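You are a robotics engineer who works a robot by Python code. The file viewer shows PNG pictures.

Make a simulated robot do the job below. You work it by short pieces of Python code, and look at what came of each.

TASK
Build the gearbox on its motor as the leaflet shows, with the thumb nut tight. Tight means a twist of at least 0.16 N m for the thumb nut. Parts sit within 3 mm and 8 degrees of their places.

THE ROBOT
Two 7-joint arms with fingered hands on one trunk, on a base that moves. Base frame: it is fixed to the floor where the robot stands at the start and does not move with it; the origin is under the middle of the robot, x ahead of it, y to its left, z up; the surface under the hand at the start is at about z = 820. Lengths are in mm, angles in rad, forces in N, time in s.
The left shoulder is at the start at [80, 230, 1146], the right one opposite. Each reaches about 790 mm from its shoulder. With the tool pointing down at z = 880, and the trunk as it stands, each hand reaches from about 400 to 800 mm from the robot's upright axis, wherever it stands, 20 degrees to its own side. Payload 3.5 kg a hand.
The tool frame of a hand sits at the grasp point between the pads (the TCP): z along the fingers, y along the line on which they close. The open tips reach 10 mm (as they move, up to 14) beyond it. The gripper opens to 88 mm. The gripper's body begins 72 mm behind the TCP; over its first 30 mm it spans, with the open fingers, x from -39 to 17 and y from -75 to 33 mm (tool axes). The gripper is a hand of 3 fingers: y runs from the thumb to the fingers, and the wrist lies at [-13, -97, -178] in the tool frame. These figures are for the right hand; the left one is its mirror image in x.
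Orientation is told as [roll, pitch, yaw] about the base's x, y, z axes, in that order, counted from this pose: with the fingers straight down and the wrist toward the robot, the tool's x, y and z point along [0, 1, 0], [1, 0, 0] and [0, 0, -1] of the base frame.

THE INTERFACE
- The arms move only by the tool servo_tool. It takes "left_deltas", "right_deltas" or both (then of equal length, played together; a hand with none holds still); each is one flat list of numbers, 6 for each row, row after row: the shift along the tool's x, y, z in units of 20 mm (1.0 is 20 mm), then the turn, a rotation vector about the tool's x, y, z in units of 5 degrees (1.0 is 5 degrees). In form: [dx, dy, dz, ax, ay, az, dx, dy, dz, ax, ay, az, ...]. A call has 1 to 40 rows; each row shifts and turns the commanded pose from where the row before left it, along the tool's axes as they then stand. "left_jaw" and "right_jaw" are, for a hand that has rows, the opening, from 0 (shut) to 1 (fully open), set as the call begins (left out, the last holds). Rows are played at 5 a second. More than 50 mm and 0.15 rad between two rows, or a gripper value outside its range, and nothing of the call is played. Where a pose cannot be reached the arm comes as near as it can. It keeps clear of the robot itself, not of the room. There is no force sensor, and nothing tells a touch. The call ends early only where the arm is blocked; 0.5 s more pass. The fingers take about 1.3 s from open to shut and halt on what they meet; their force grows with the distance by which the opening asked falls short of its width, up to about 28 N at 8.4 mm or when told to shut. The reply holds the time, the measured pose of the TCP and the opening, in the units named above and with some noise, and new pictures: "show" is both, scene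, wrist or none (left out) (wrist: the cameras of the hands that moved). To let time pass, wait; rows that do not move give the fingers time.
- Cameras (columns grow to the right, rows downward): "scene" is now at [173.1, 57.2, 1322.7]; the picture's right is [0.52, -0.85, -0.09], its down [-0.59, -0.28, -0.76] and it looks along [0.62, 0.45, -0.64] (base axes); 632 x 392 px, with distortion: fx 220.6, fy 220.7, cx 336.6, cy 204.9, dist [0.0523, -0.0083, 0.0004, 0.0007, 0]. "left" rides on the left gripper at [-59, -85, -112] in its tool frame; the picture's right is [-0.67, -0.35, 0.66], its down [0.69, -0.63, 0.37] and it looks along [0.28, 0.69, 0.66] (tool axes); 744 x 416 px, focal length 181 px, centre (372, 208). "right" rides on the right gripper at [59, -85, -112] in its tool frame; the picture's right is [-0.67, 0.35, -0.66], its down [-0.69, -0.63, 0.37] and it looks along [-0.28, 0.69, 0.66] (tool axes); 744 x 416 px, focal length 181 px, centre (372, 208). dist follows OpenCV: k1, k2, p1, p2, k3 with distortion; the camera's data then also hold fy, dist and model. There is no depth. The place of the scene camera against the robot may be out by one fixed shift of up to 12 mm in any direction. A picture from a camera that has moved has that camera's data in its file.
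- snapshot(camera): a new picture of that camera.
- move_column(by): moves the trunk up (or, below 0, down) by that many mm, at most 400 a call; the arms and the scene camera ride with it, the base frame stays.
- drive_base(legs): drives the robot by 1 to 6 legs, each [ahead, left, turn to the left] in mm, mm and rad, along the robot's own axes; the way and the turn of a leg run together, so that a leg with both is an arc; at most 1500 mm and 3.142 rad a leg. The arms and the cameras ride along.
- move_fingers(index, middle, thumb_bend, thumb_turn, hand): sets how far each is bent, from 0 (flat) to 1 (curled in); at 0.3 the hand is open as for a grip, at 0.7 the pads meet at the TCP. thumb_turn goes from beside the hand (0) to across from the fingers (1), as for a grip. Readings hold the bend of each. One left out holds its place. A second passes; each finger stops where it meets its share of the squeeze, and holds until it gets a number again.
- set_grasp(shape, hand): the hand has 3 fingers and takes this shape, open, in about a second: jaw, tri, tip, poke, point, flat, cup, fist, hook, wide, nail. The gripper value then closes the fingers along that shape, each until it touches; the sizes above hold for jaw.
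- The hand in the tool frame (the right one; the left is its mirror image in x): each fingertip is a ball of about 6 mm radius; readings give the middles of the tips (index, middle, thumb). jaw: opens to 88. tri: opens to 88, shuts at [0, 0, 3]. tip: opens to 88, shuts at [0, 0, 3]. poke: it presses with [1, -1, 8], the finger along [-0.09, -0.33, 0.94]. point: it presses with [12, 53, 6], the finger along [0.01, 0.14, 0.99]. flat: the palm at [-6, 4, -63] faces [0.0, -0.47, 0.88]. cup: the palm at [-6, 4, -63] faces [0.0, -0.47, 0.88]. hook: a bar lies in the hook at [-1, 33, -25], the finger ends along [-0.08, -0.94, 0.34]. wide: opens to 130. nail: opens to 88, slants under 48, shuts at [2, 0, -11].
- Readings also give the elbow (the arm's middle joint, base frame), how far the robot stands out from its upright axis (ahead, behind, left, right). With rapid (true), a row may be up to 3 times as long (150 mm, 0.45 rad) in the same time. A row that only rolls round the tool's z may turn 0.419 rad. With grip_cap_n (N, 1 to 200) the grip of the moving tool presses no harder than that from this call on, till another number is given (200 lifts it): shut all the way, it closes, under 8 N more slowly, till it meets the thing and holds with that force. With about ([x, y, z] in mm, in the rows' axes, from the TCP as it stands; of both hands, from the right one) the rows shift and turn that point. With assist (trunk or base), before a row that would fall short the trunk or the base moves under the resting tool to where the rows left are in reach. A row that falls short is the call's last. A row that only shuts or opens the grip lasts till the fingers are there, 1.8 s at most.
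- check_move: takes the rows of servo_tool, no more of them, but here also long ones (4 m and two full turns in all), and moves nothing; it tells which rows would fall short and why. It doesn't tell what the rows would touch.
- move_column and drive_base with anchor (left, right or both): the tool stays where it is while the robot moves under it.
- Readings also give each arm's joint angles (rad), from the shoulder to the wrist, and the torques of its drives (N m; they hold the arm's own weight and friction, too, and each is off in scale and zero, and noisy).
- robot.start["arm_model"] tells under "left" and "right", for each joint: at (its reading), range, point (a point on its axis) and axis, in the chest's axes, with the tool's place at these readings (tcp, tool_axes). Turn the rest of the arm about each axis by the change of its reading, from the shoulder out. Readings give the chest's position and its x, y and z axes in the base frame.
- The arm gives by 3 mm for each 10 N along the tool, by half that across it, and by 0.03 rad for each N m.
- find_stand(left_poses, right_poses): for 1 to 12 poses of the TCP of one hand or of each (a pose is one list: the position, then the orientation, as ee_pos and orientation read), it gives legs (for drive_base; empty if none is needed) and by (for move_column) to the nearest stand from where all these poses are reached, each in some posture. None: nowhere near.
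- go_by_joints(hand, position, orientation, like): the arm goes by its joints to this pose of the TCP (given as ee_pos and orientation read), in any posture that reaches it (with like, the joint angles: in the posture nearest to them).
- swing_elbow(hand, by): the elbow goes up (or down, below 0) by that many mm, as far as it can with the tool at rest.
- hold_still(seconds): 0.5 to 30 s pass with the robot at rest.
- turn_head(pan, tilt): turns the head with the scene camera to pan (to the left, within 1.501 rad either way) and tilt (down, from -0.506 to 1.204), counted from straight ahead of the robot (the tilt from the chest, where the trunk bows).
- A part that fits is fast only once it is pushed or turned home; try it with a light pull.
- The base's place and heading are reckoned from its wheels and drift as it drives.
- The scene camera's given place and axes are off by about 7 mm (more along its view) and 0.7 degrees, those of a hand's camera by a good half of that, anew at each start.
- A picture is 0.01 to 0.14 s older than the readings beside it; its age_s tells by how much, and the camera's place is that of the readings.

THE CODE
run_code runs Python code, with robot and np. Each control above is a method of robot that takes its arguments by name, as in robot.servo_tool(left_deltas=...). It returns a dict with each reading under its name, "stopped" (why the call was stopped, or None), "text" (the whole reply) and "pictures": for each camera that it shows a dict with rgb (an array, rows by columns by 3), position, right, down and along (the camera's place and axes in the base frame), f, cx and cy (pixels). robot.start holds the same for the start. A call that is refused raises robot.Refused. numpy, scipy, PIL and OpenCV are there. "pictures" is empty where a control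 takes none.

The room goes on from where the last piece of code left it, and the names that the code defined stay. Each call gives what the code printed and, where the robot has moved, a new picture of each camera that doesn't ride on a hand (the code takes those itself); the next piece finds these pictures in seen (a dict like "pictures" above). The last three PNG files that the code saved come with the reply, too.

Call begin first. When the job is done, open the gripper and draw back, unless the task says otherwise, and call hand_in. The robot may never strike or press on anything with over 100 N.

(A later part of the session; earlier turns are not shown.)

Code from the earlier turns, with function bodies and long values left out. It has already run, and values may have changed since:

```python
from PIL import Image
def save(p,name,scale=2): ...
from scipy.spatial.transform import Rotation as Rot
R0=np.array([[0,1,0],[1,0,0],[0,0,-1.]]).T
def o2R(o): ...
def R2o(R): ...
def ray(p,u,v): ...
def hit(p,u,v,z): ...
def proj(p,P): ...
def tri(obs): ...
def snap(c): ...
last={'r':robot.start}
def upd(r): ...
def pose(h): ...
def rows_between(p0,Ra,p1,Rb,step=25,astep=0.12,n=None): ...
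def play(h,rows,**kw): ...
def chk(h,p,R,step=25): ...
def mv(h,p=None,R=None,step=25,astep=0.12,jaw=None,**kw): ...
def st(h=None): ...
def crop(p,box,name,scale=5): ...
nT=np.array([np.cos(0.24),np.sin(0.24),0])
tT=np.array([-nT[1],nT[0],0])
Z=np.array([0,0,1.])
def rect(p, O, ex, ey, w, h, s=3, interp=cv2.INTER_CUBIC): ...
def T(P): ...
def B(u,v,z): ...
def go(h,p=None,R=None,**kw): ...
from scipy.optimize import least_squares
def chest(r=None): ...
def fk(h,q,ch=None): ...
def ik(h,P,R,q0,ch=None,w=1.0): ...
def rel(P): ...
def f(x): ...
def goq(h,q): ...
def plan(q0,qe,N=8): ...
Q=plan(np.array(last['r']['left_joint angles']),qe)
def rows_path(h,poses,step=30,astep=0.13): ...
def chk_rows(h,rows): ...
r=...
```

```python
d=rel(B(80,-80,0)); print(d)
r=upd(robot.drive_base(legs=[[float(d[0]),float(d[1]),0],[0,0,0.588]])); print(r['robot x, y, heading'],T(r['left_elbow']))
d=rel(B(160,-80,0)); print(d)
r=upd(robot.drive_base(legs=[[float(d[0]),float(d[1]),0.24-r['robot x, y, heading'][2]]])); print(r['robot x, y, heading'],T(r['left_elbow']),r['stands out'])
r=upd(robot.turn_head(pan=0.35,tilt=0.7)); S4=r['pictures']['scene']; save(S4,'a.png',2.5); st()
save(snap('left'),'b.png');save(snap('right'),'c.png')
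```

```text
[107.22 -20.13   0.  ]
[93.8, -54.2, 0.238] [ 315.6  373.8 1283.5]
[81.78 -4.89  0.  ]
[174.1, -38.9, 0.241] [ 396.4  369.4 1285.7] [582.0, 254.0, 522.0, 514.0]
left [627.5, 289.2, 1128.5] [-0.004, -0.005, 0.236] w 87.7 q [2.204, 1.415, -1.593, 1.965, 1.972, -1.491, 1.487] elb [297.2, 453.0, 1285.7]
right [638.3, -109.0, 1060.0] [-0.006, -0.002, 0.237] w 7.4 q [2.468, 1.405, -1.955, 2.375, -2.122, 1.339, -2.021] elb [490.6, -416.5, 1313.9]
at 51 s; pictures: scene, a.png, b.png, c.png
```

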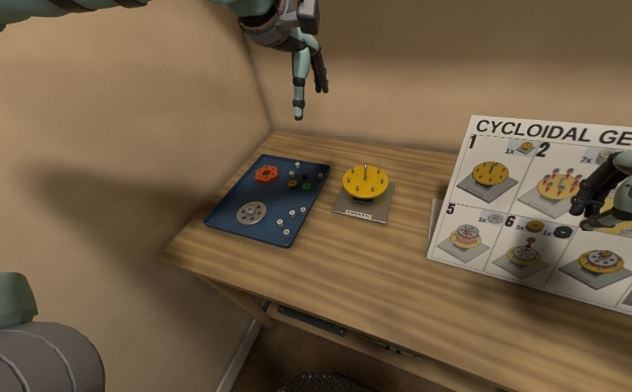

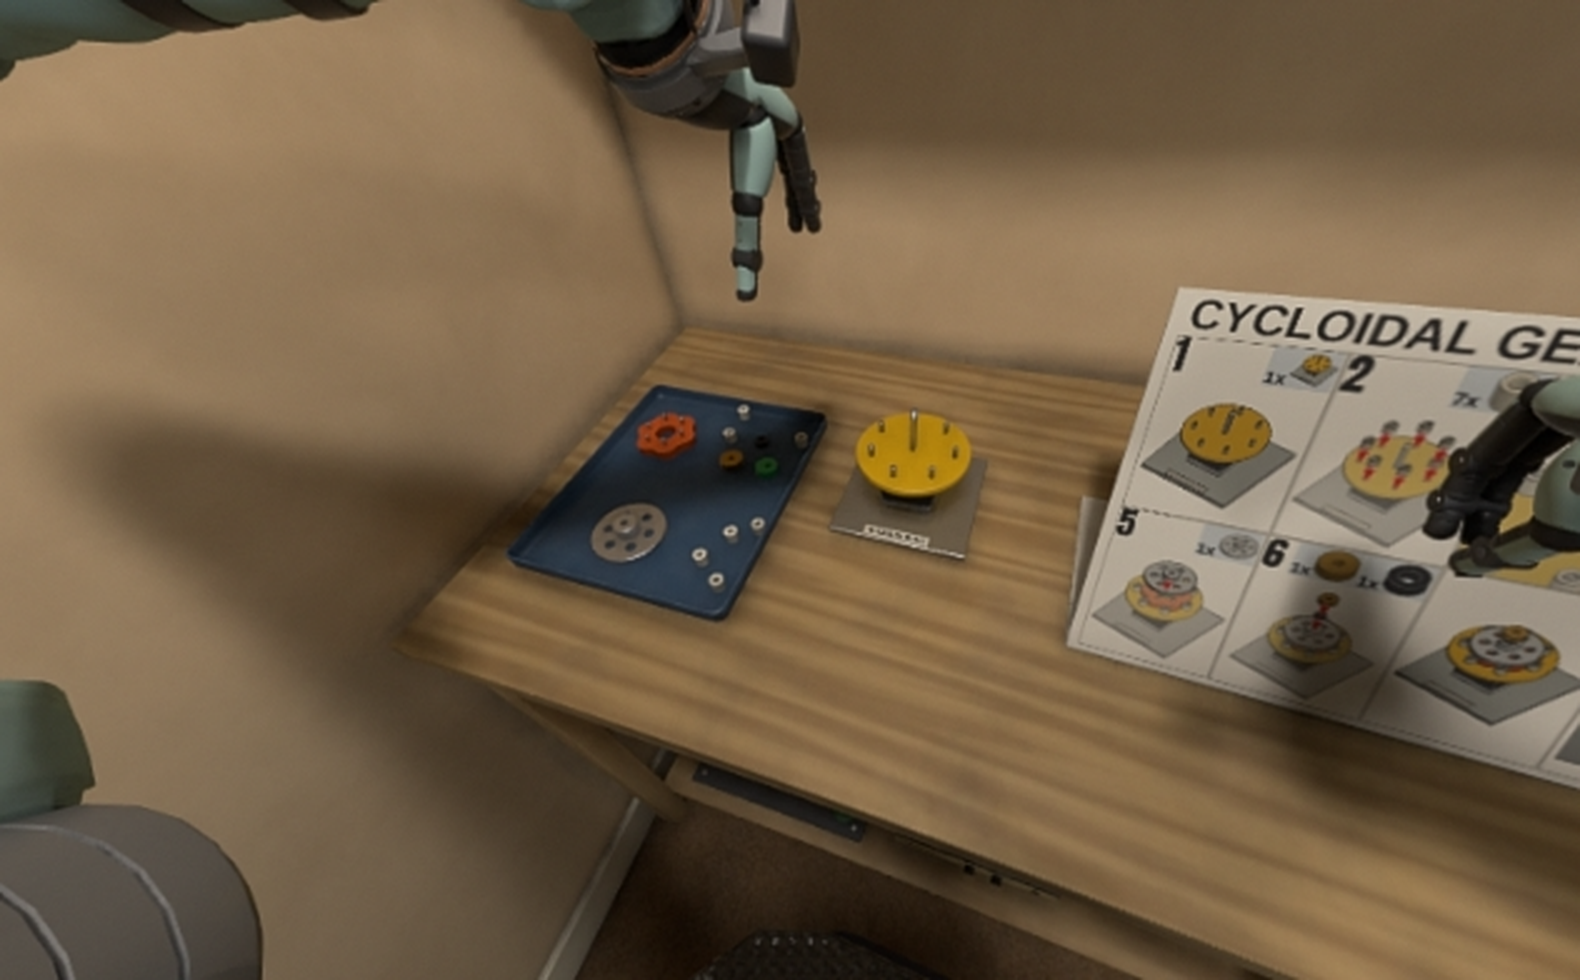

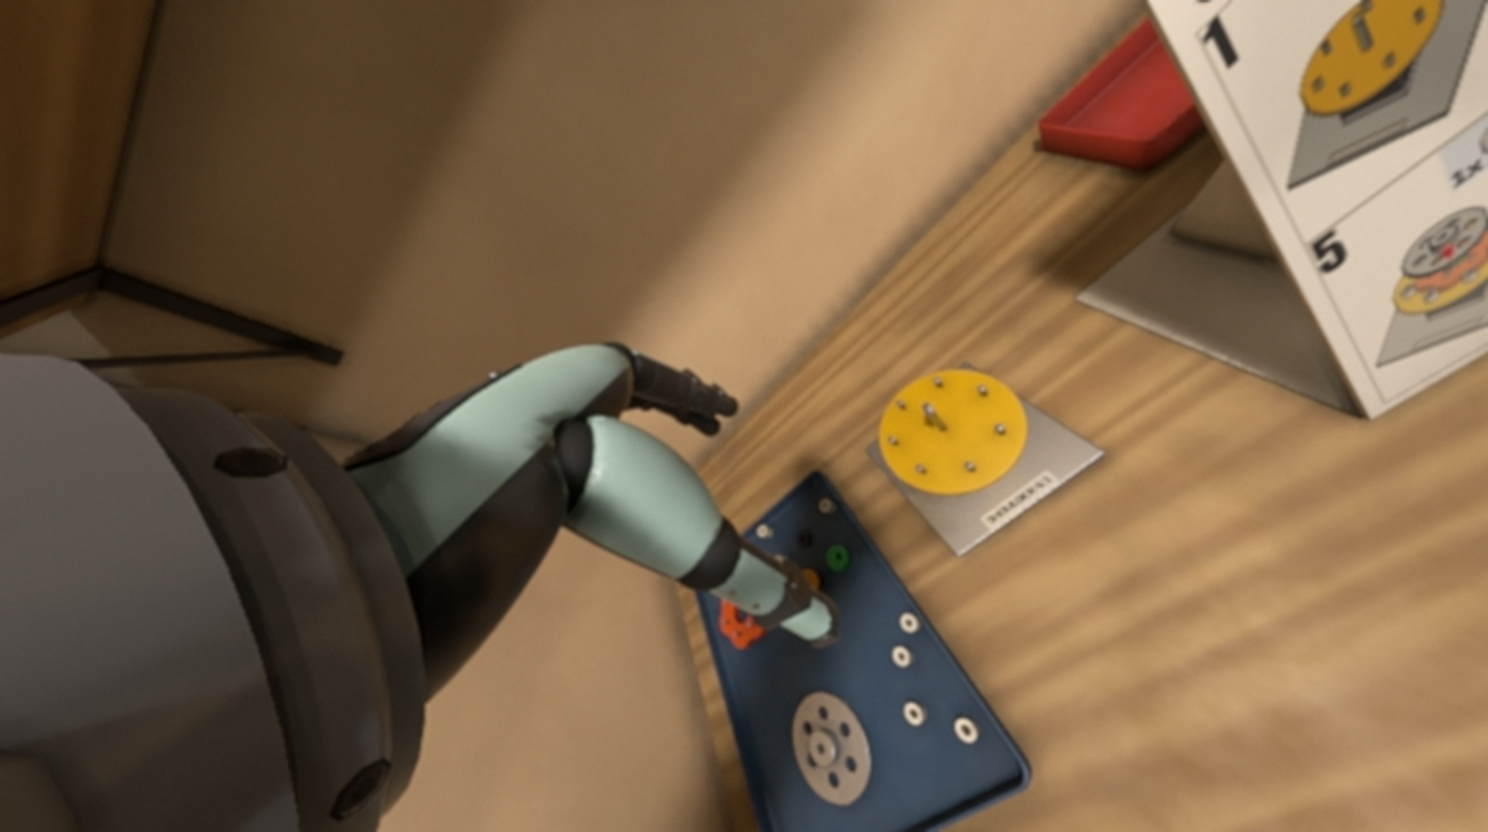

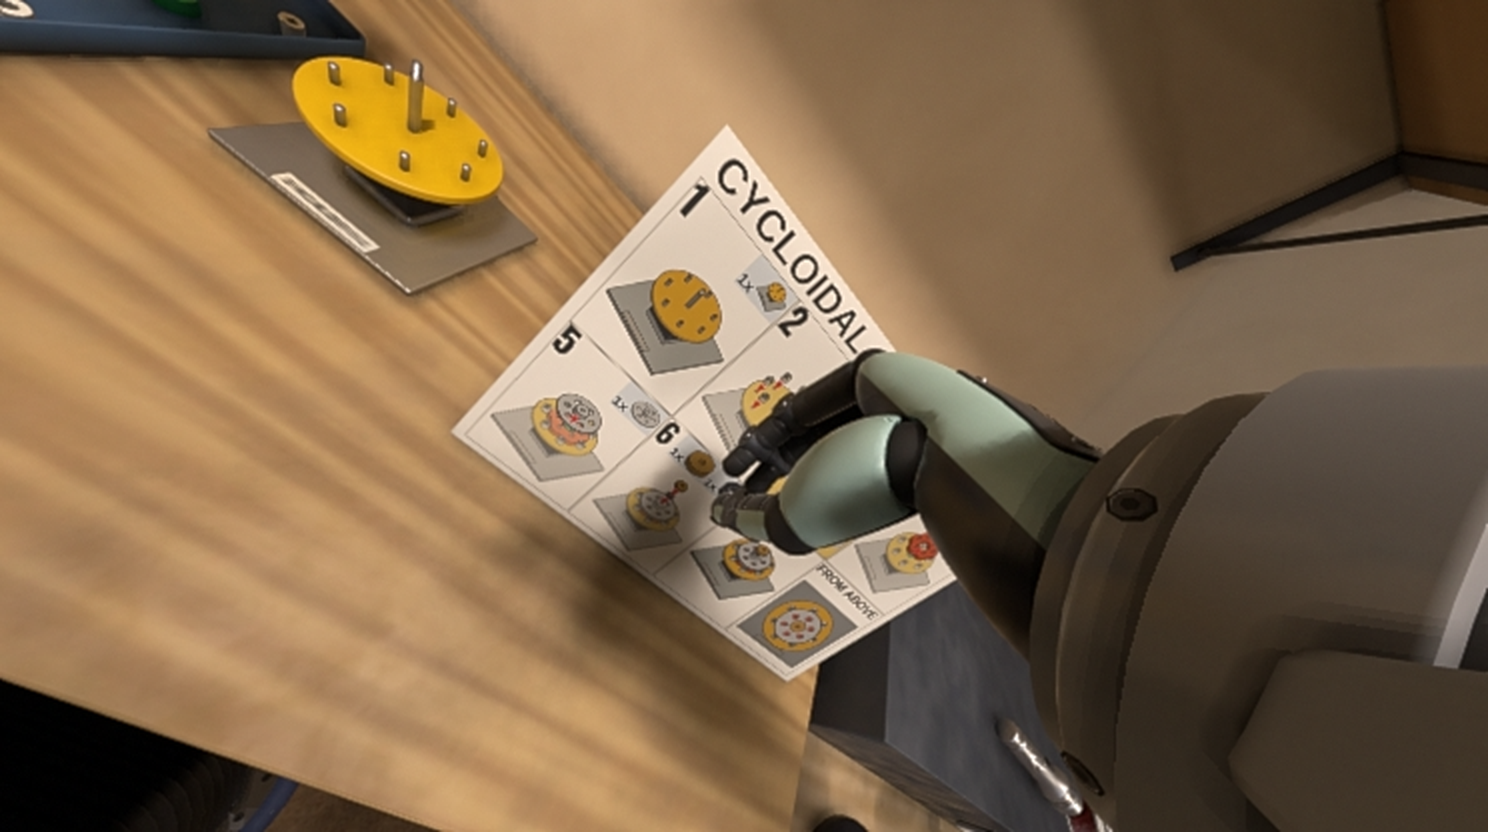

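```python
def Rt(yaw=0,pitch=0,roll=0):
    return Rot.from_euler('z',0.24+yaw).as_matrix()@Rot.from_euler('xy',[roll,pitch]).as_matrix()@R0
def virt(p,C,size=120,s=7,h=None):
    # upright virtual view centred on C, size mm wide at C's distance
    C=np.array(C,float); d=C-p['position']; d/=np.linalg.norm(d)
    ex=np.cross(d,Z); ex/=np.linalg.norm(ex); ey=np.cross(d,ex); h=h or size
    O=C-ex*size/2-ey*h/2
    im=rect(p,O,ex,ey,size,h,s)
    D=np.linalg.norm(C-p['position'])
    cam=dict(rgb=im,position=np.array(p['position']),right=ex,down=ey,along=d,f=D*s,cx=size*s/2-.5,cy=h*s/2-.5)
    return cam
def show(ims,name='a.png'):
    ims=[i['rgb'] if isinstance(i,dict) else i for i in ims]
    H=max(i.shape[0] for i in ims)
    Image.fromarray(np.hstack([np.pad(i,((0,H-i.shape[0]),(0,4),(0,0))) for i in ims])).save(name)
for i in range(4):
    r=robot.snapshot(camera='left'); print(r.get('t'),r.get('left_ee_pos'),r.get('left_orientation'),r['pictures']['left']['position'],r['pictures']['left']['age_s'],r['pictures']['left']['rgb'][100,100:103].ravel())
print(r['text'][:300])
for i in range(4):
    r=upd(robot.hold_still(seconds=0.5)); print(r['t'],r['left_ee_pos'],r['left_orientation'],snap('left')['position'])
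```

```text
None None None [ 558.1  213.2 1239.8] 0.034 [65 47 27 66 48 28 67 48 28]
None None None [ 558.1  213.2 1239.8] 0.034 [74 54 33 75 54 32 76 55 33]
None None None [ 558.1  213.2 1239.8] 0.034 [78 56 34 79 57 34 78 57 33]
None None None [ 558.1  213.2 1239.8] 0.034 [75 54 31 77 56 33 76 56 32]
taken
52.0 [627.2, 289.7, 1127.8] [-0.004, -0.005, 0.236] [ 557.6  213.2 1240. ]
52.5 [627.2, 289.6, 1127.7] [-0.004, -0.005, 0.236] [ 557.6  213.1 1240. ]
53.0 [627.2, 289.6, 1127.7] [-0.004, -0.005, 0.236] [ 557.7  213.1 1240. ]
53.5 [627.2, 289.6, 1127.7] [-0.002, -0.005, 0.236] [ 557.7  213.1 1240. ]
at 54 s; pictures: scene
```

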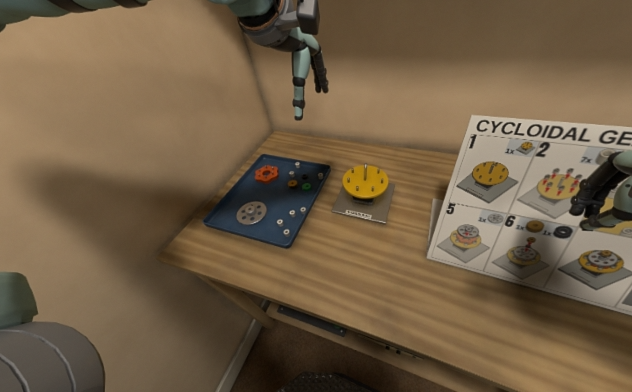

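```python
def snapn(c,n=4):
    ps=[snap(c) for _ in range(n)]
    p=dict(ps[-1]); p['rgb']=np.mean([q['rgb'].astype(np.float32) for q in ps],0).round().astype(np.uint8)
    if c!='scene':
        p['hand']=c; p['tcp']=pose(c)
    return p
items=dict(r1=(297,164),r2=(291.5,173.5),r3=(320.5,176),r4=(303,209.5),r5=(292,212.5),r6=(280,222),r7=(286.5,232),washer=(305,176.5),nut=(292.5,183.5),cam=(306.5,186.5),disc=(266.5,173.5),flange=(251.5,212))
for k,uv in items.items():
    P=hit(S4,*uv,832); q,e=ik('left',P,Rt(),np.array(last['r']['left_joint angles']))
    print(k,T(P),q,round(e,1),T(fk('left',q)[2][3]))
print(T(tri([(S4,365.5,165),(snap('left'),464,204.5),(snap('right'),208,32)])[0]))
```

```text
r1 [836.8 305.8 832. ] [ 1.43  1.09 -1.59  1.05  1.72 -0.64  0.55] 0.0 [ 473.8  348.2 1114.2]
r2 [788.1 301.7 832. ] [ 1.48  1.26 -1.72  1.37  1.47 -0.58  0.86] 0.0 [ 444.4  378.5 1142.2]
r3 [803.3 205.5 832. ] [ 1.53  1.09 -1.7   1.42  1.3  -0.74  1.22] 0.0 [ 479.7  341.6 1136.1]
r4 [661.2 200.1 832. ] [ 1.46  1.41 -1.7   2.08  0.92 -0.96  1.73] 0.0 [ 408.7  404.8 1156.5]
r5 [642.4 225.  832. ] [ 1.44  1.5  -1.73  2.13  0.87 -0.9   1.71] 0.0 [ 384.3  418.2 1164.8]
r6 [603.5 241.2 832. ] [ 1.43  1.62 -1.79  2.25  0.76 -0.88  1.76] 0.0 [ 352.9  431.1 1175.9]
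r7 [580.2 208.9 832. ] [ 1.42  1.58 -1.79  2.36  0.74 -1.04  1.91] 0.0 [ 363.1  427.8 1170. ]
washer [787.3 252.7 832. ] [ 1.51  1.21 -1.71  1.46  1.32 -0.67  1.11] 0.0 [ 456.6  367.1 1142.4]
nut [746.9 277.  832. ] [ 1.48  1.35 -1.73  1.63  1.21 -0.64  1.18] 0.0 [ 424.2  394.2 1153.5]
cam [747.3 229.  832. ] [ 1.49  1.28 -1.7   1.69  1.14 -0.76  1.37] 0.0 [ 440.8  381.3 1148.1]
disc [765.  381.9 832. ] [ 1.36  1.38 -1.64  1.3   1.75 -0.52  0.44] 0.0 [ 411.3  404.4 1138.4]
flange [610.5 336.2 832. ] [ 1.47  1.77 -1.9   2.05  0.83 -0.52  1.37] 0.0 [ 311.5  440.9 1192.2]
[755.8  50.4 944.4]
at 54 s; pictures: none, as the robot has not moved
```

```python
MV=[]
M0=B(755,50,905)
for (u,v,z,yaw) in [(720,150,990,0),(830,130,975,0),(760,130,950,-0.7),(740,150,960,0.35),(680,60,990,0)]:
    go('left',B(u,v,z),Rt(yaw),jaw=0.25)
    p=snapn('left'); MV.append(p); print(T(pose('left')[0]),T(last['r']['left_elbow']),last['r']['left_joint angles'])
show([virt(p,M0,140,4) for p in MV[:3]],'a.png'); show([virt(p,M0,140,4) for p in MV[3:]],'b.png')
```

```text
[721.7 153.1 992.1] [ 429.3  369.1 1225.8] [1.876, 1.354, -1.637, 1.946, 1.56, -1.194, 1.482]
[826.4 128.8 973.6] [ 496.   307.9 1201.8] [1.829, 1.028, -1.648, 1.422, 1.63, -1.084, 1.241]
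[762.4 129.2 950. ] [ 459.3  362.2 1173.2] [1.609, 1.222, -1.438, 1.6, 1.932, -0.883, 0.246]
[739.5 149.6 959.5] [ 467.9  338.7 1220.6] [1.871, 1.189, -1.705, 1.854, 1.527, -1.408, 1.97]
[679.6  59.3 990.6] [ 467.4  330.5 1236.5] [1.939, 1.169, -1.616, 2.086, 1.553, -1.391, 1.876]
at 63 s; pictures: scene, a.png, b.png
```

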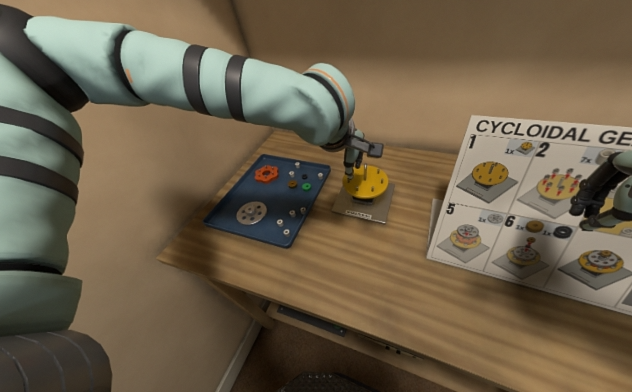

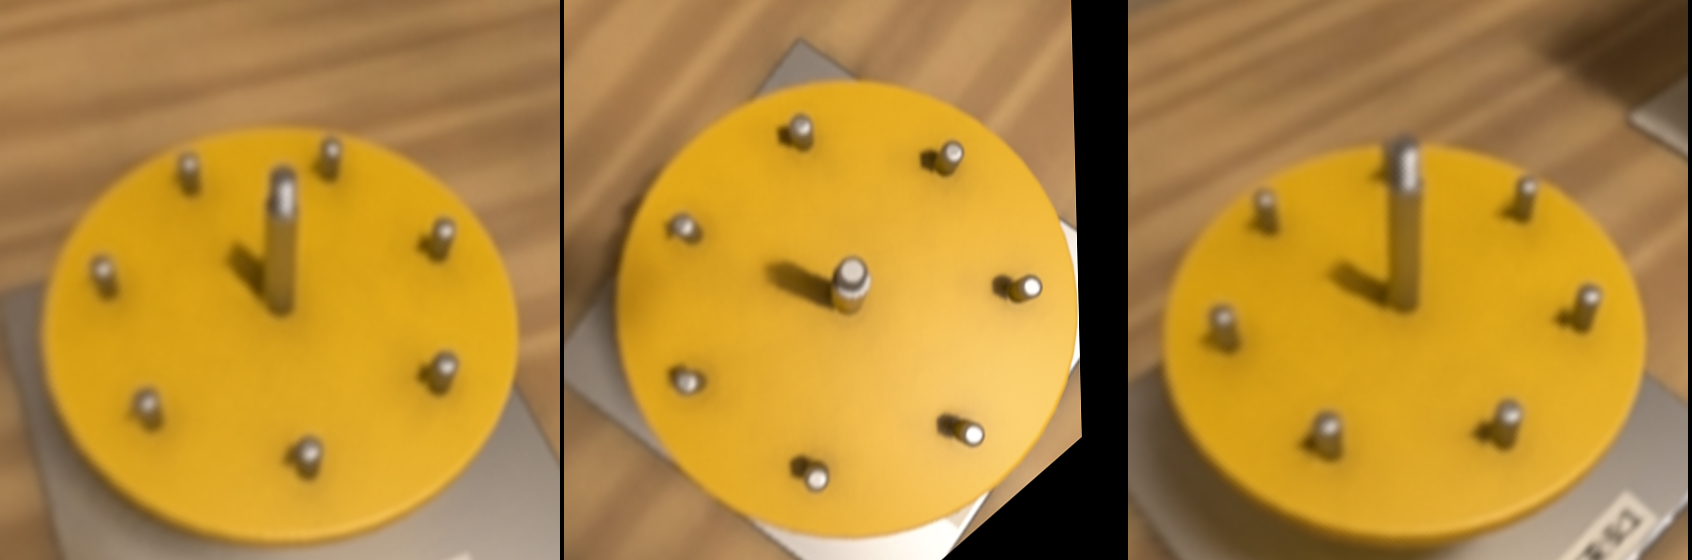

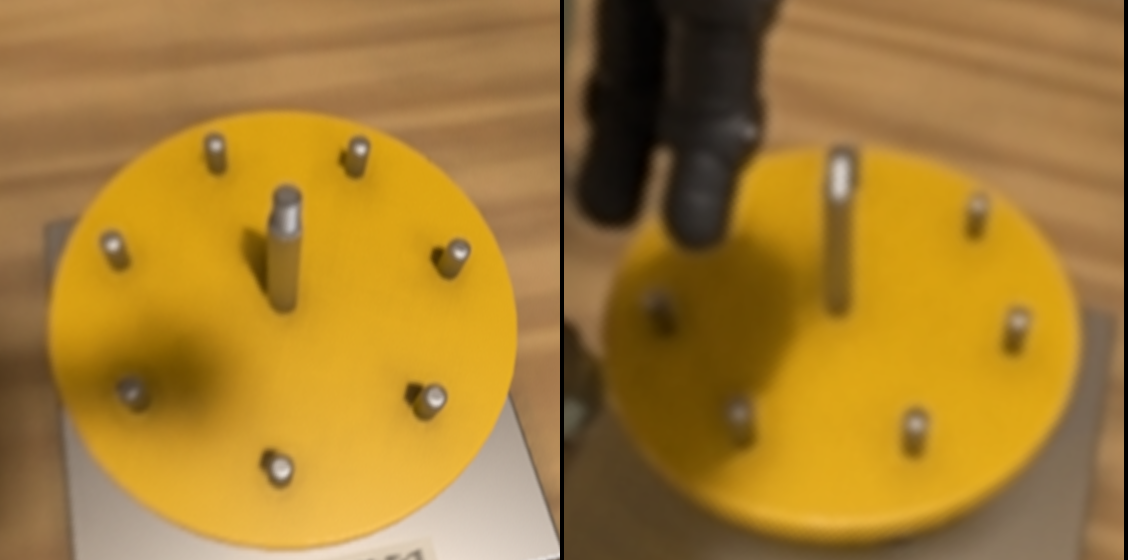

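```python
VV=[virt(p,M0,140,4) for p in MV]
picks=[([(189,163),(331,147),(444,229),(446,363),(310,448),(147,401),(102,268)],(284,176),0),
([(801,127),(953,152),(1031,287),(973,434),(816,479),(685,381),(681,224)],(852,271),564),
([(1265,199),(1527,186),(1590,294),(1511,411),(1328,423),(1222,316)],(1404,146),1128),
([(215,144),(359,147),(459,250),(434,397),(281,467),(130,389),(112,243)],(287,197),0),
([(978,203),(1019,319),(917,419),(739,407),(658,299)],(842,156),564)]
def v2raw(vc,p,u,v):
    o,d=ray(vc,u,v); return proj(p,o+d*100)
print(T(tri([(VV[i],picks[i][1][0]-picks[i][2],picks[i][1][1]) for i in range(5)])[0]))
for z in (905,910,915):
  for i in (0,1):
    print(z,[T(hit(VV[i],u-picks[i][2],v,z))[:2].tolist() for u,v in picks[i][0]])
def corr(p,x):
    # x: rot(3), trans(3) in camera axes
    A=np.array([p['right'],p['down'],p['along']]).T
    U,_,Vt=np.linalg.svd(A); A=U@Vt
    A2=A@Rot.from_rotvec(x[:3]).as_matrix(); q=dict(p)
    q['right'],q['down'],q['along']=A2.T; q['position']=np.array(p['position'])+A@x[3:6]
    return q
```

```text
[752.5  50.5 949.4]
905 [[798.6, 60.1], [790.6, 21.9], [754.9, 4.7], [719.4, 21.1], [710.5, 59.0], [734.3, 90.2], [773.6, 90.8]]
905 [[787.3, 24.7], [752.0, 6.9], [716.2, 23.7], [707.1, 61.7], [731.4, 93.0], [771.3, 93.4], [796.4, 63.0]]
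910 [[794.5, 61.0], [786.7, 23.7], [751.9, 6.9], [717.3, 22.9], [708.6, 59.9], [731.8, 90.3], [770.2, 90.9]]
910 [[786.0, 26.0], [751.7, 8.6], [716.9, 24.9], [708.1, 61.9], [731.7, 92.3], [770.5, 92.7], [794.9, 63.2]]
915 [[790.5, 61.8], [782.9, 25.5], [748.9, 9.2], [715.2, 24.7], [706.8, 60.8], [729.3, 90.4], [766.7, 91.0]]
915 [[784.7, 27.2], [751.4, 10.3], [717.6, 26.2], [709.0, 62.1], [732.0, 91.7], [769.7, 92.0], [793.3, 63.4]]
at 63 s; pictures: none, as the robot has not moved
```

```python
def pinpos(g,k,dz=0): # g: u,v,ztop,r,phase
    a=g[4]+k*2*np.pi/7; return B(g[0]+g[3]*np.cos(a),g[1]+g[3]*np.sin(a),g[2]+dz)
g0=np.array([751.5,52,912,45,0.22])
OBS=[]
for i in range(5):
    for u,v in picks[i][0]:
        uv=v2raw(VV[i],MV[i],u-picks[i][2],v)
        k=int(np.argmin([np.linalg.norm(proj(MV[i],pinpos(g0,k))-uv) for k in range(7)])); OBS.append((i,k,uv))
    OBS.append((i,-1,v2raw(VV[i],MV[i],picks[i][1][0]-picks[i][2],picks[i][1][1])))
def rayres(p,uv,P):
    o,d=ray(p,*uv); ex=np.cross(d,Z); ex/=np.linalg.norm(ex); ey=np.cross(d,ex); return np.array([(P-o)@ex,(P-o)@ey])
def f(x):
    g=x[:5]; res=[]
    cs=[corr(p,x[6:12]) for p in MV]
    for i,k,uv in OBS:
        P=pinpos(g,k) if k>=0 else B(g[0],g[1],x[5])
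        res+=list(rayres(cs[i],uv,P))
    return np.r_[res,x[6:9]/0.007*0.3,x[9:12]/3*0.3]
s=least_squares(f,np.r_[g0,949,np.zeros(6)]); print(s.x[:6],s.x[6:9]*57.3,s.x[9:],np.sqrt(np.mean(s.fun[:-6]**2)))
rr=s.fun[:-6].reshape(-1,2)
for i in range(5): print(i,rr[[j for j,o in enumerate(OBS) if o[0]==i]].mean(0),rr[[j for j,o in enumerate(OBS) if o[0]==i]].std(0))
XL=s.x[6:12].copy(); G=s.x[:5].copy(); ZS=s.x[5]
```

```text
[755.39  49.52 911.43  44.07   0.25 951.12] [-0.12 -0.73 -0.76] [ 1.61 -2.84  0.72] 0.5152570576479808
0 [0.25 0.23] [0.27 0.24]
1 [ 0.03 -0.42] [0.43 0.55]
2 [-0.2   0.43] [0.27 0.31]
3 [-0.39  0.31] [0.45 0.22]
4 [ 0.02 -0.81] [0.43 0.3 ]
at 63 s; pictures: none, as the robot has not moved
```

```python
TV=[]
go('left',B(690,150,990),Rt())
for (u,v,z,yaw) in [(680,280,900,0),(690,330,890,-0.3),(760,300,890,0),(850,300,890,0),(820,370,890,-0.3)]:
    go('left',B(u,v,z),Rt(yaw))
    p=snapn('left'); TV.append(p); print(T(pose('left')[0]),T(last['r']['left_elbow']),last['r']['left_joint angles'])
def top(p,u,v,z,size=100,s=6,h=None):
    # top view: up = +u, right = -v
    h=h or size
    return rect(p,B(u+h/2,v+size/2,z),-tT,-nT,size,h,s)
show([top(corr(p,XL),720,300,832,280,2,340) for p in TV[:3]],'a.png');show([top(corr(p,XL),720,300,832,280,2,340) for p in TV[3:]],'b.png')
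```

```text
[681.7 280.2 900.5] [ 354.4  428.1 1193.2] [1.552, 1.634, -1.662, 1.986, 1.276, -0.812, 1.223]
[687.6 328.7 891.6] [ 342.3  432.9 1192. ] [1.494, 1.67, -1.677, 1.768, 1.796, -0.562, 0.281]
[761.4 301.8 888. ] [ 412.8  399.  1184. ] [1.625, 1.424, -1.758, 1.597, 1.494, -0.693, 0.937]
[848.1 296.9 891. ] [ 473.9  349.5 1150.6] [1.58, 1.138, -1.651, 1.1, 1.817, -0.75, 0.576]
[822.9 371.4 891.5] [ 445.6  378.1 1123.3] [1.361, 1.218, -1.332, 0.918, 2.241, -0.901, -0.222]
at 72 s; pictures: scene, a.png, b.png
```

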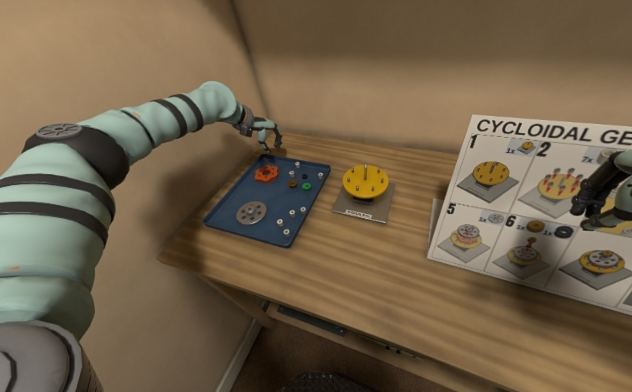

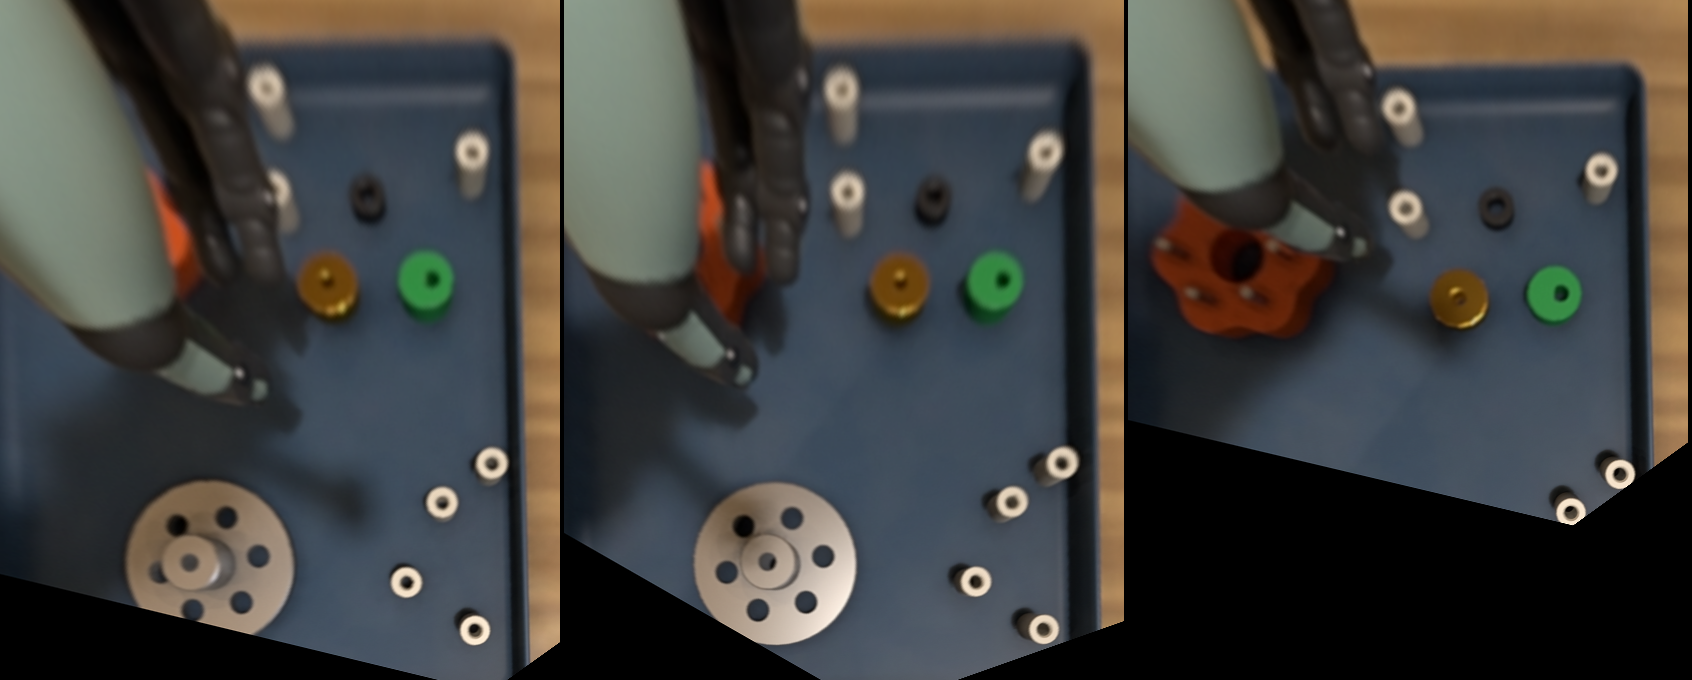

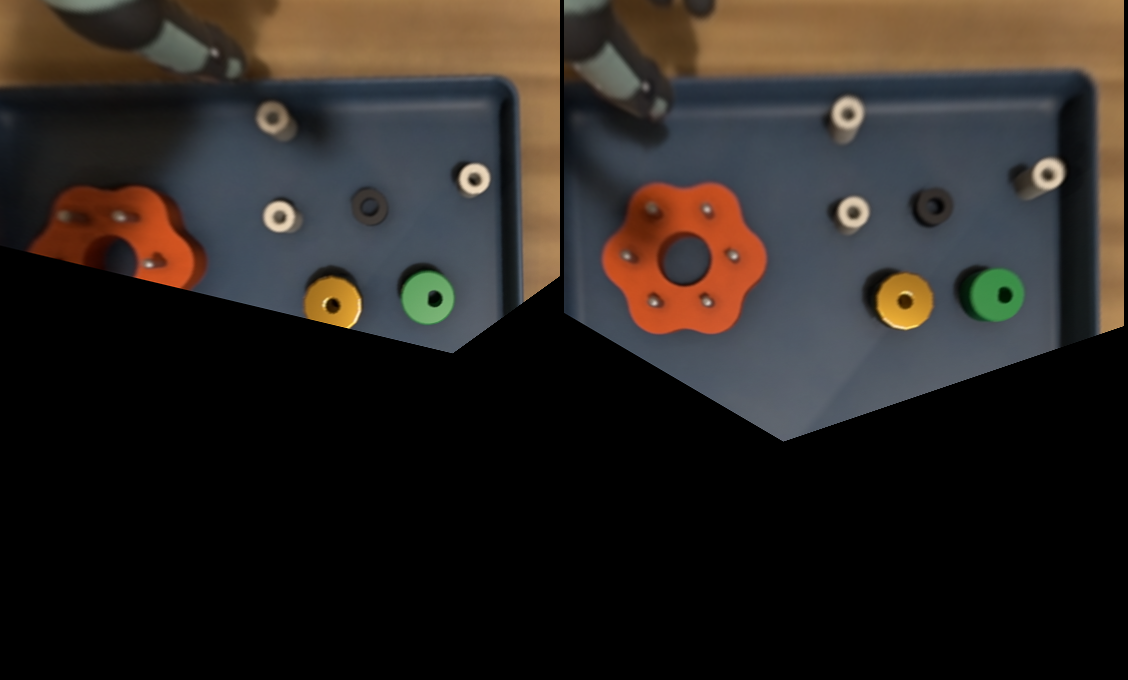

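```python
C3,C4,C2=corr(TV[3],XL),corr(TV[4],XL),corr(TV[2],XL)
show([top(C3,742,226,833,40,14),top(C4,742,226,833,40,14),top(C2,742,226,833,40,14)],'a.png')
show([top(C4,761,379,833,100,8),top(corr(TV[1],XL),609,335,826,100,8)],'b.png')
show([virt(corr(p,XL),B(755.4,49.5,928),30,11,64) for p in MV],'c.png')
```

```text
at 72 s; pictures: a.png, b.png, c.png
```

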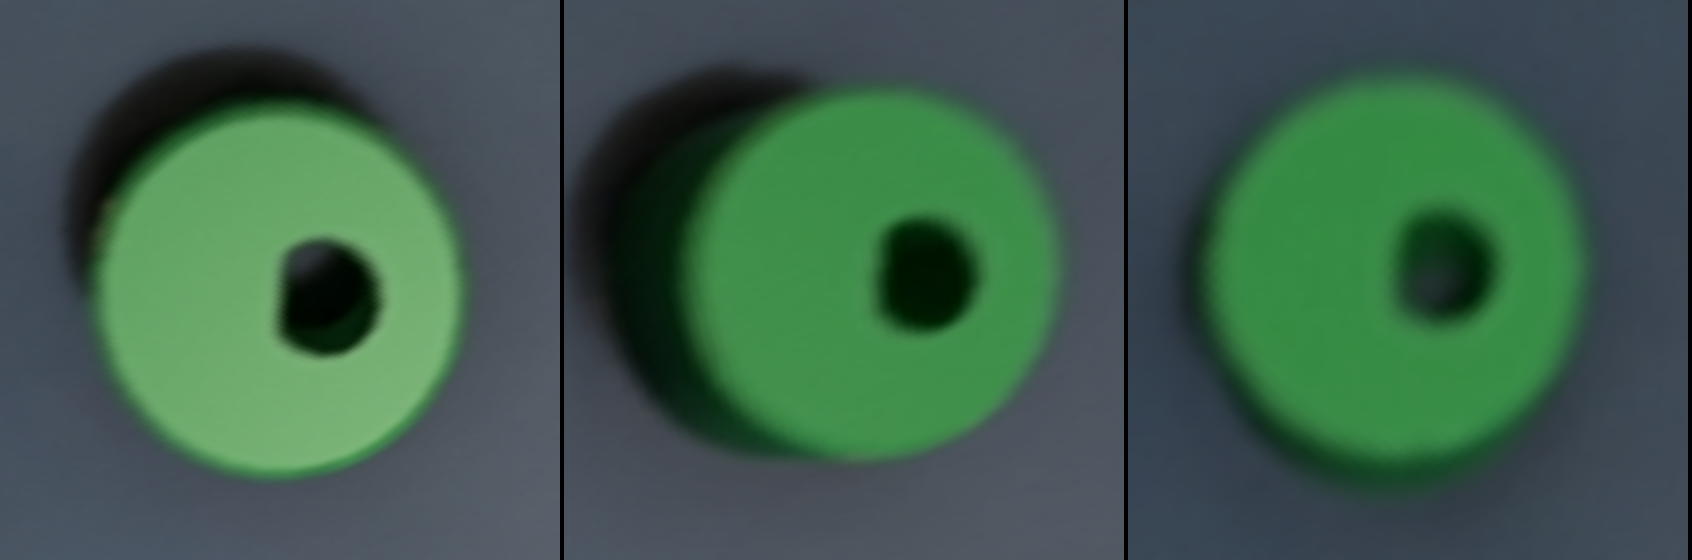

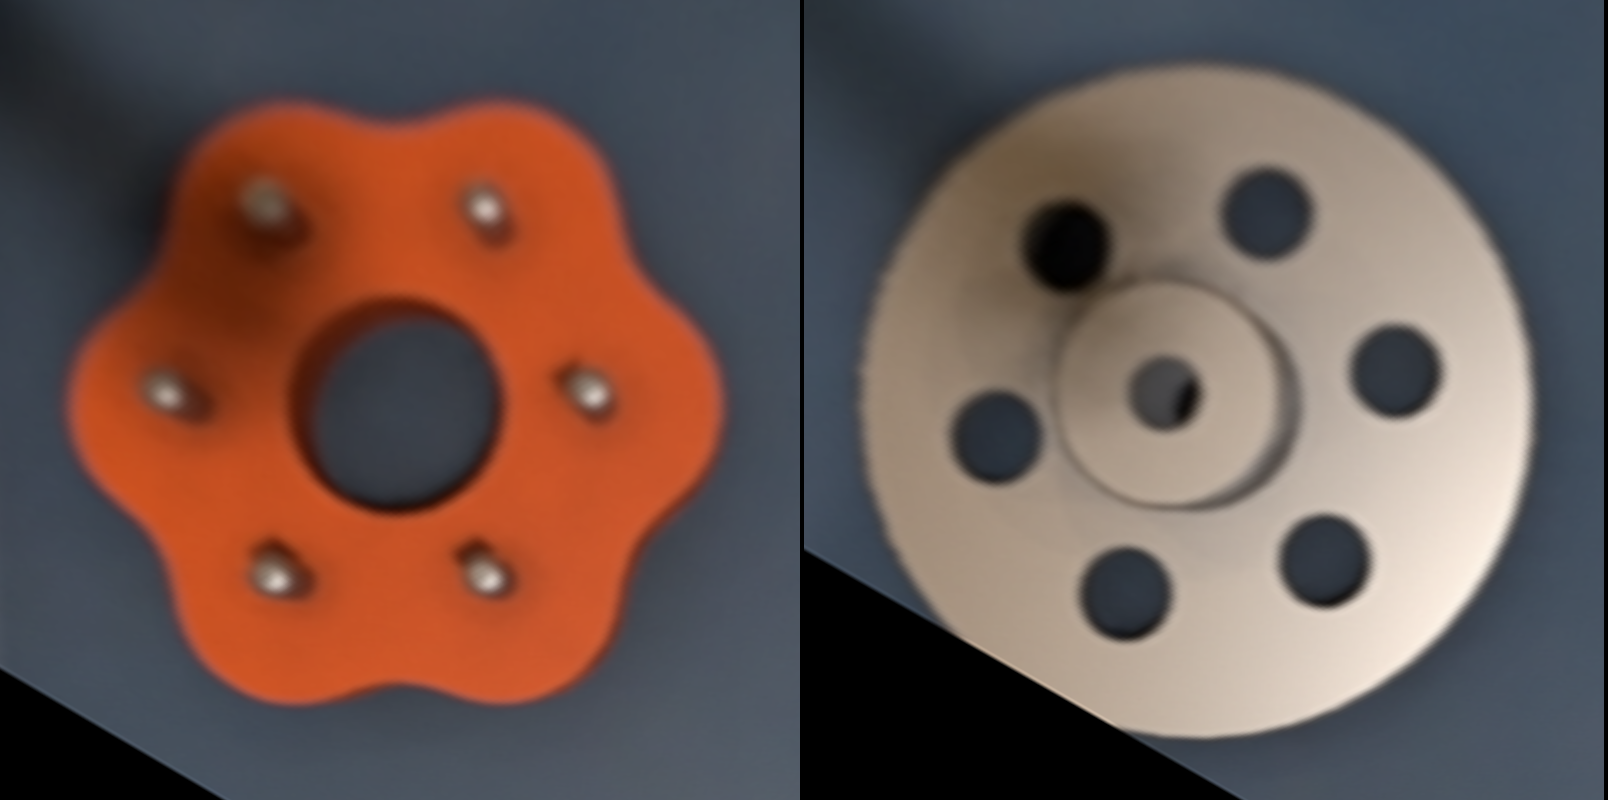

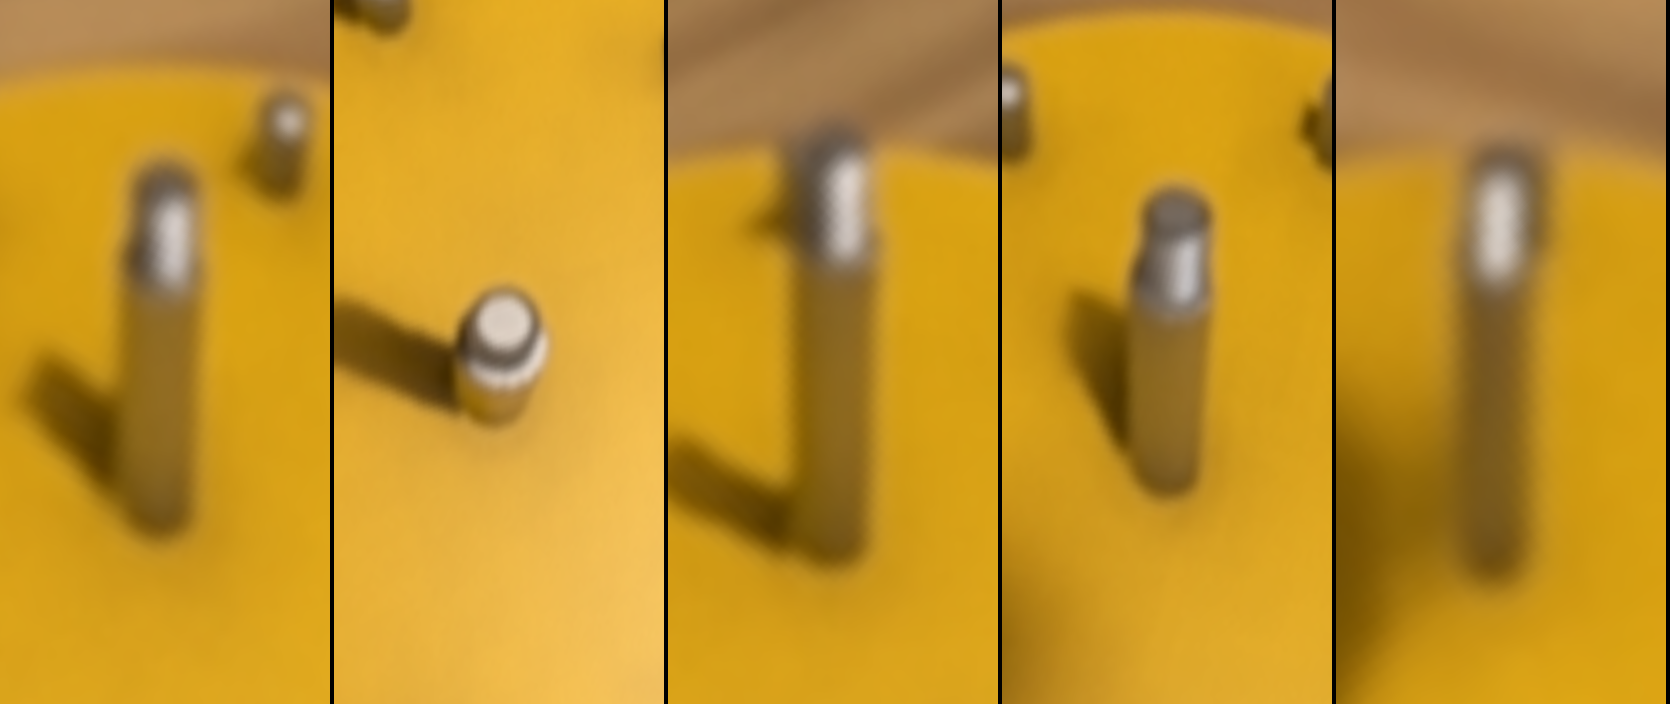

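```python
from scipy.ndimage import map_coordinates, gaussian_filter, gaussian_filter1d
def samp(p,P,chan):
    uv=proj(p,P.reshape(-1,3)); img=chan(p['rgb'].astype(np.float32))
    out=map_coordinates(img,[uv[:,1],uv[:,0]],order=3,mode='constant',cval=np.nan if False else 0).reshape(P.shape[:-1])
    ok=((uv[:,0]>2)&(uv[:,0]<img.shape[1]-3)&(uv[:,1]>2)&(uv[:,1]<img.shape[0]-3)).reshape(P.shape[:-1])
    return out,ok
gray=lambda a:a.mean(2)
def circ_edges(p,c,r,chan=gray,sign=-1,w=2.0,angs=None,n=48,ex=None,ey=None,minfrac=0.35):
    # returns raw pixel edge points of horizontal circle centre c (base), sign=-1: darker outside
    ex=nT if ex is None else ex; ey=tT if ey is None else ey
    a=np.linspace(0,2*np.pi,n,endpoint=False) if angs is None else np.array(angs)
    D=np.cos(a)[:,None]*ex+np.sin(a)[:,None]*ey; t=np.arange(-w-.5,w+.51,0.1)
    P=c+D[:,None,:]*(r+t)[None,:,None]
    val,ok=samp(p,P,chan); g=gaussian_filter1d(val,2.5,axis=1,order=1)*10
    g=np.abs(g) if sign==0 else g*sign
    j=g[:,5:-5].argmax(1)+5; gm=g[np.arange(len(a)),j]
    good=ok.all(1)&(j>5)&(j<len(t)-6)
    if good.sum(): good&=gm>minfrac*np.percentile(gm[good],75)
    return proj(p,P[np.arange(len(a)),j])[good],a[good]
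def hits(p,uv,z):
    x=(uv[:,0]-p['cx'])/p['f']; y=(uv[:,1]-p['cy'])/p['f']
    d=x[:,None]*p['right']+y[:,None]*p['down']+p['along']
    return p['position']+d*((z-p['position'][2])/d[:,2])[:,None]
def fitcirc(ps,u,v,z,r,chan=gray,sign=-1,w=2.0,fixz=False,fixr=False,iters=3,angs=None,verbose=True):
    x=np.array([u,v,z,r],float)
    for it in range(iters):
        E=[circ_edges(p,B(*x[:3]),x[3],chan,sign,w if it==0 else min(w,1.3),angs)[0] for p in ps]
        def f(y):
            res=[np.linalg.norm((hits(p,e,y[2])-B(*y[:3]))[:,:2],axis=1)-y[3] for p,e in zip(ps,E) if len(e)]
            return np.r_[np.concatenate(res),(y[2]-z)*(100 if fixz else 0.001),(y[3]-r)*(100 if fixr else 0.001)]
        s=least_squares(f,x,loss='cauchy',f_scale=0.25); x=s.x
    if verbose: print('u,v,z,r',x,'n',[len(e) for e in E],'mad',np.median(np.abs(s.fun[:-2])).round(2))
    return x
CT=[corr(p,XL) for p in TV]
def tp(px,py,off=0): return 720+170-(py+.5)/2, 300+140-(px-off+.5)/2
grn=lambda a:a[...,1]-0.5*(a[...,0]+a[...,2])
redc=lambda a:a[...,0]-a[...,2]
RO={}
for k,(px,py),idx in [('r1',(274,119),(2,3,4)),('r2',(280,216),(2,3,4)),('r3',(473,179),(2,3,4)),('r4',(491,464),(0,1)),('r5',(442,502),(0,1)),('r6',(406,582),(0,1)),('r7',(474,629),(0,1))]:
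    u,v=tp(px,py); ps=[CT[i] for i in idx]
    # centre per view first
    ref=CT[3] if k in('r1','r2','r3') else CT[0]
    o,d=ray(ref,*proj(ref,B(u,v,832))); P=o+d*(837-o[2])/d[2]; t=T(P)
    print(k,end=' '); RO[k]=fitcirc(ps,t[0],t[1],837,7.3,w=2.5)
    print('   hole',end=' '); fitcirc(ps,*RO[k][:3],3.2,sign=1,w=1.2)
print('cam'); CAM=fitcirc(CT[2:],741.5,226.5,834,13,chan=gray,w=2)
fitcirc(CT[2:],741.5,223,834,4.2,chan=grn,sign=1,w=1.5)
print('nut'); NUT=fitcirc(CT[2:],739,274,834,14,chan=redc,w=2.5)
print('washer'); WASH=fitcirc(CT[2:],787,255,829,8.5,chan=lambda a:a[...,2],sign=1,w=2.5)
print('flange'); FL=fitcirc(CT[:2],609,335,826,42,chan=redc,w=2.5)
```

```text
r1 u,v,z,r [827.6  300.21 841.18   7.45] n [48, 48, 48] mad 0.2
   hole u,v,z,r [826.88 300.21 841.25   2.84] n [48, 48, 48] mad 0.12
r2 u,v,z,r [780.78 297.28 840.51   7.29] n [48, 48, 48] mad 0.1
   hole u,v,z,r [780.59 297.23 840.26   3.04] n [48, 48, 48] mad 0.19
r3 u,v,z,r [798.96 204.37 840.12   7.36] n [48, 48, 48] mad 0.2
   hole u,v,z,r [798.97 204.43 839.5    2.85] n [48, 48, 48] mad 0.28
r4 u,v,z,r [655.89 194.88 838.97   7.48] n [48, 48] mad 0.1
   hole u,v,z,r [655.93 194.91 838.22   2.98] n [48, 48] mad 0.11
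r5 u,v,z,r [637.16 218.87 838.72   7.36] n [48, 48] mad 0.09
   hole u,v,z,r [637.08 218.81 838.2    3.03] n [48, 48] mad 0.1
r6 u,v,z,r [598.76 236.12 838.29   7.24] n [48, 48] mad 0.09
   hole u,v,z,r [598.72 236.07 837.65   3.03] n [48, 48] mad 0.1
r7 u,v,z,r [575.53 202.9  837.45   7.14] n [48, 42] mad 0.09
   hole u,v,z,r [575.42 202.75 836.42   3.18] n [48, 48] mad 0.17
cam
u,v,z,r [741.7  226.74 836.61  12.82] n [48, 48, 40] mad 0.28
u,v,z,r [741.57 223.32 837.29   3.66] n [48, 48, 48] mad 0.33
nut
u,v,z,r [738.47 272.35 838.93  13.7 ] n [48, 32, 48] mad 0.26
washer
u,v,z,r [786.93 255.67 830.42  10.07] n [48, 48, 40] mad 0.41
flange
u,v,z,r [608.33 334.58 830.98  41.11] n [27, 41] mad 0.2
at 72 s; pictures: none, as the robot has not moved
```

```python
crop(S4,(200,270,320,392),'a.png',7)
crop(S4,(200,0,320,160),'b.png',6)
for uv in [(224.5,391),(262,329),(217,391),(258,322)]: print(uv,T(hit(S4,*uv,0)),T(hit(S4,*uv,80)))
print(T(hit(S4,272,131,820)),T(hit(S4,158,259,820)))
for uv in [(243,30),(258,85),(272,125)]:
    o,d=ray(S4,*uv); print(T(o+d*(1075-o@nT)/(d@nT)))
```

```text
(224.5, 391) [165.7 516.9   0. ] [176.  482.3  80. ]
(262, 329) [429.8 490.2   0. ] [424.  457.3  80. ]
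(217, 391) [154.7 549.7   0. ] [165.8 513.1  80. ]
(258, 322) [451.4 529.5   0. ] [444.2 494.1  80. ]
[1012.8  510.1  820. ] [422.  483.2 820. ]
[1075.   547.6 1130.2]
[1075.   557.7  967.6]
[1075.   551.   805.9]
at 72 s; pictures: a.png, b.png
```

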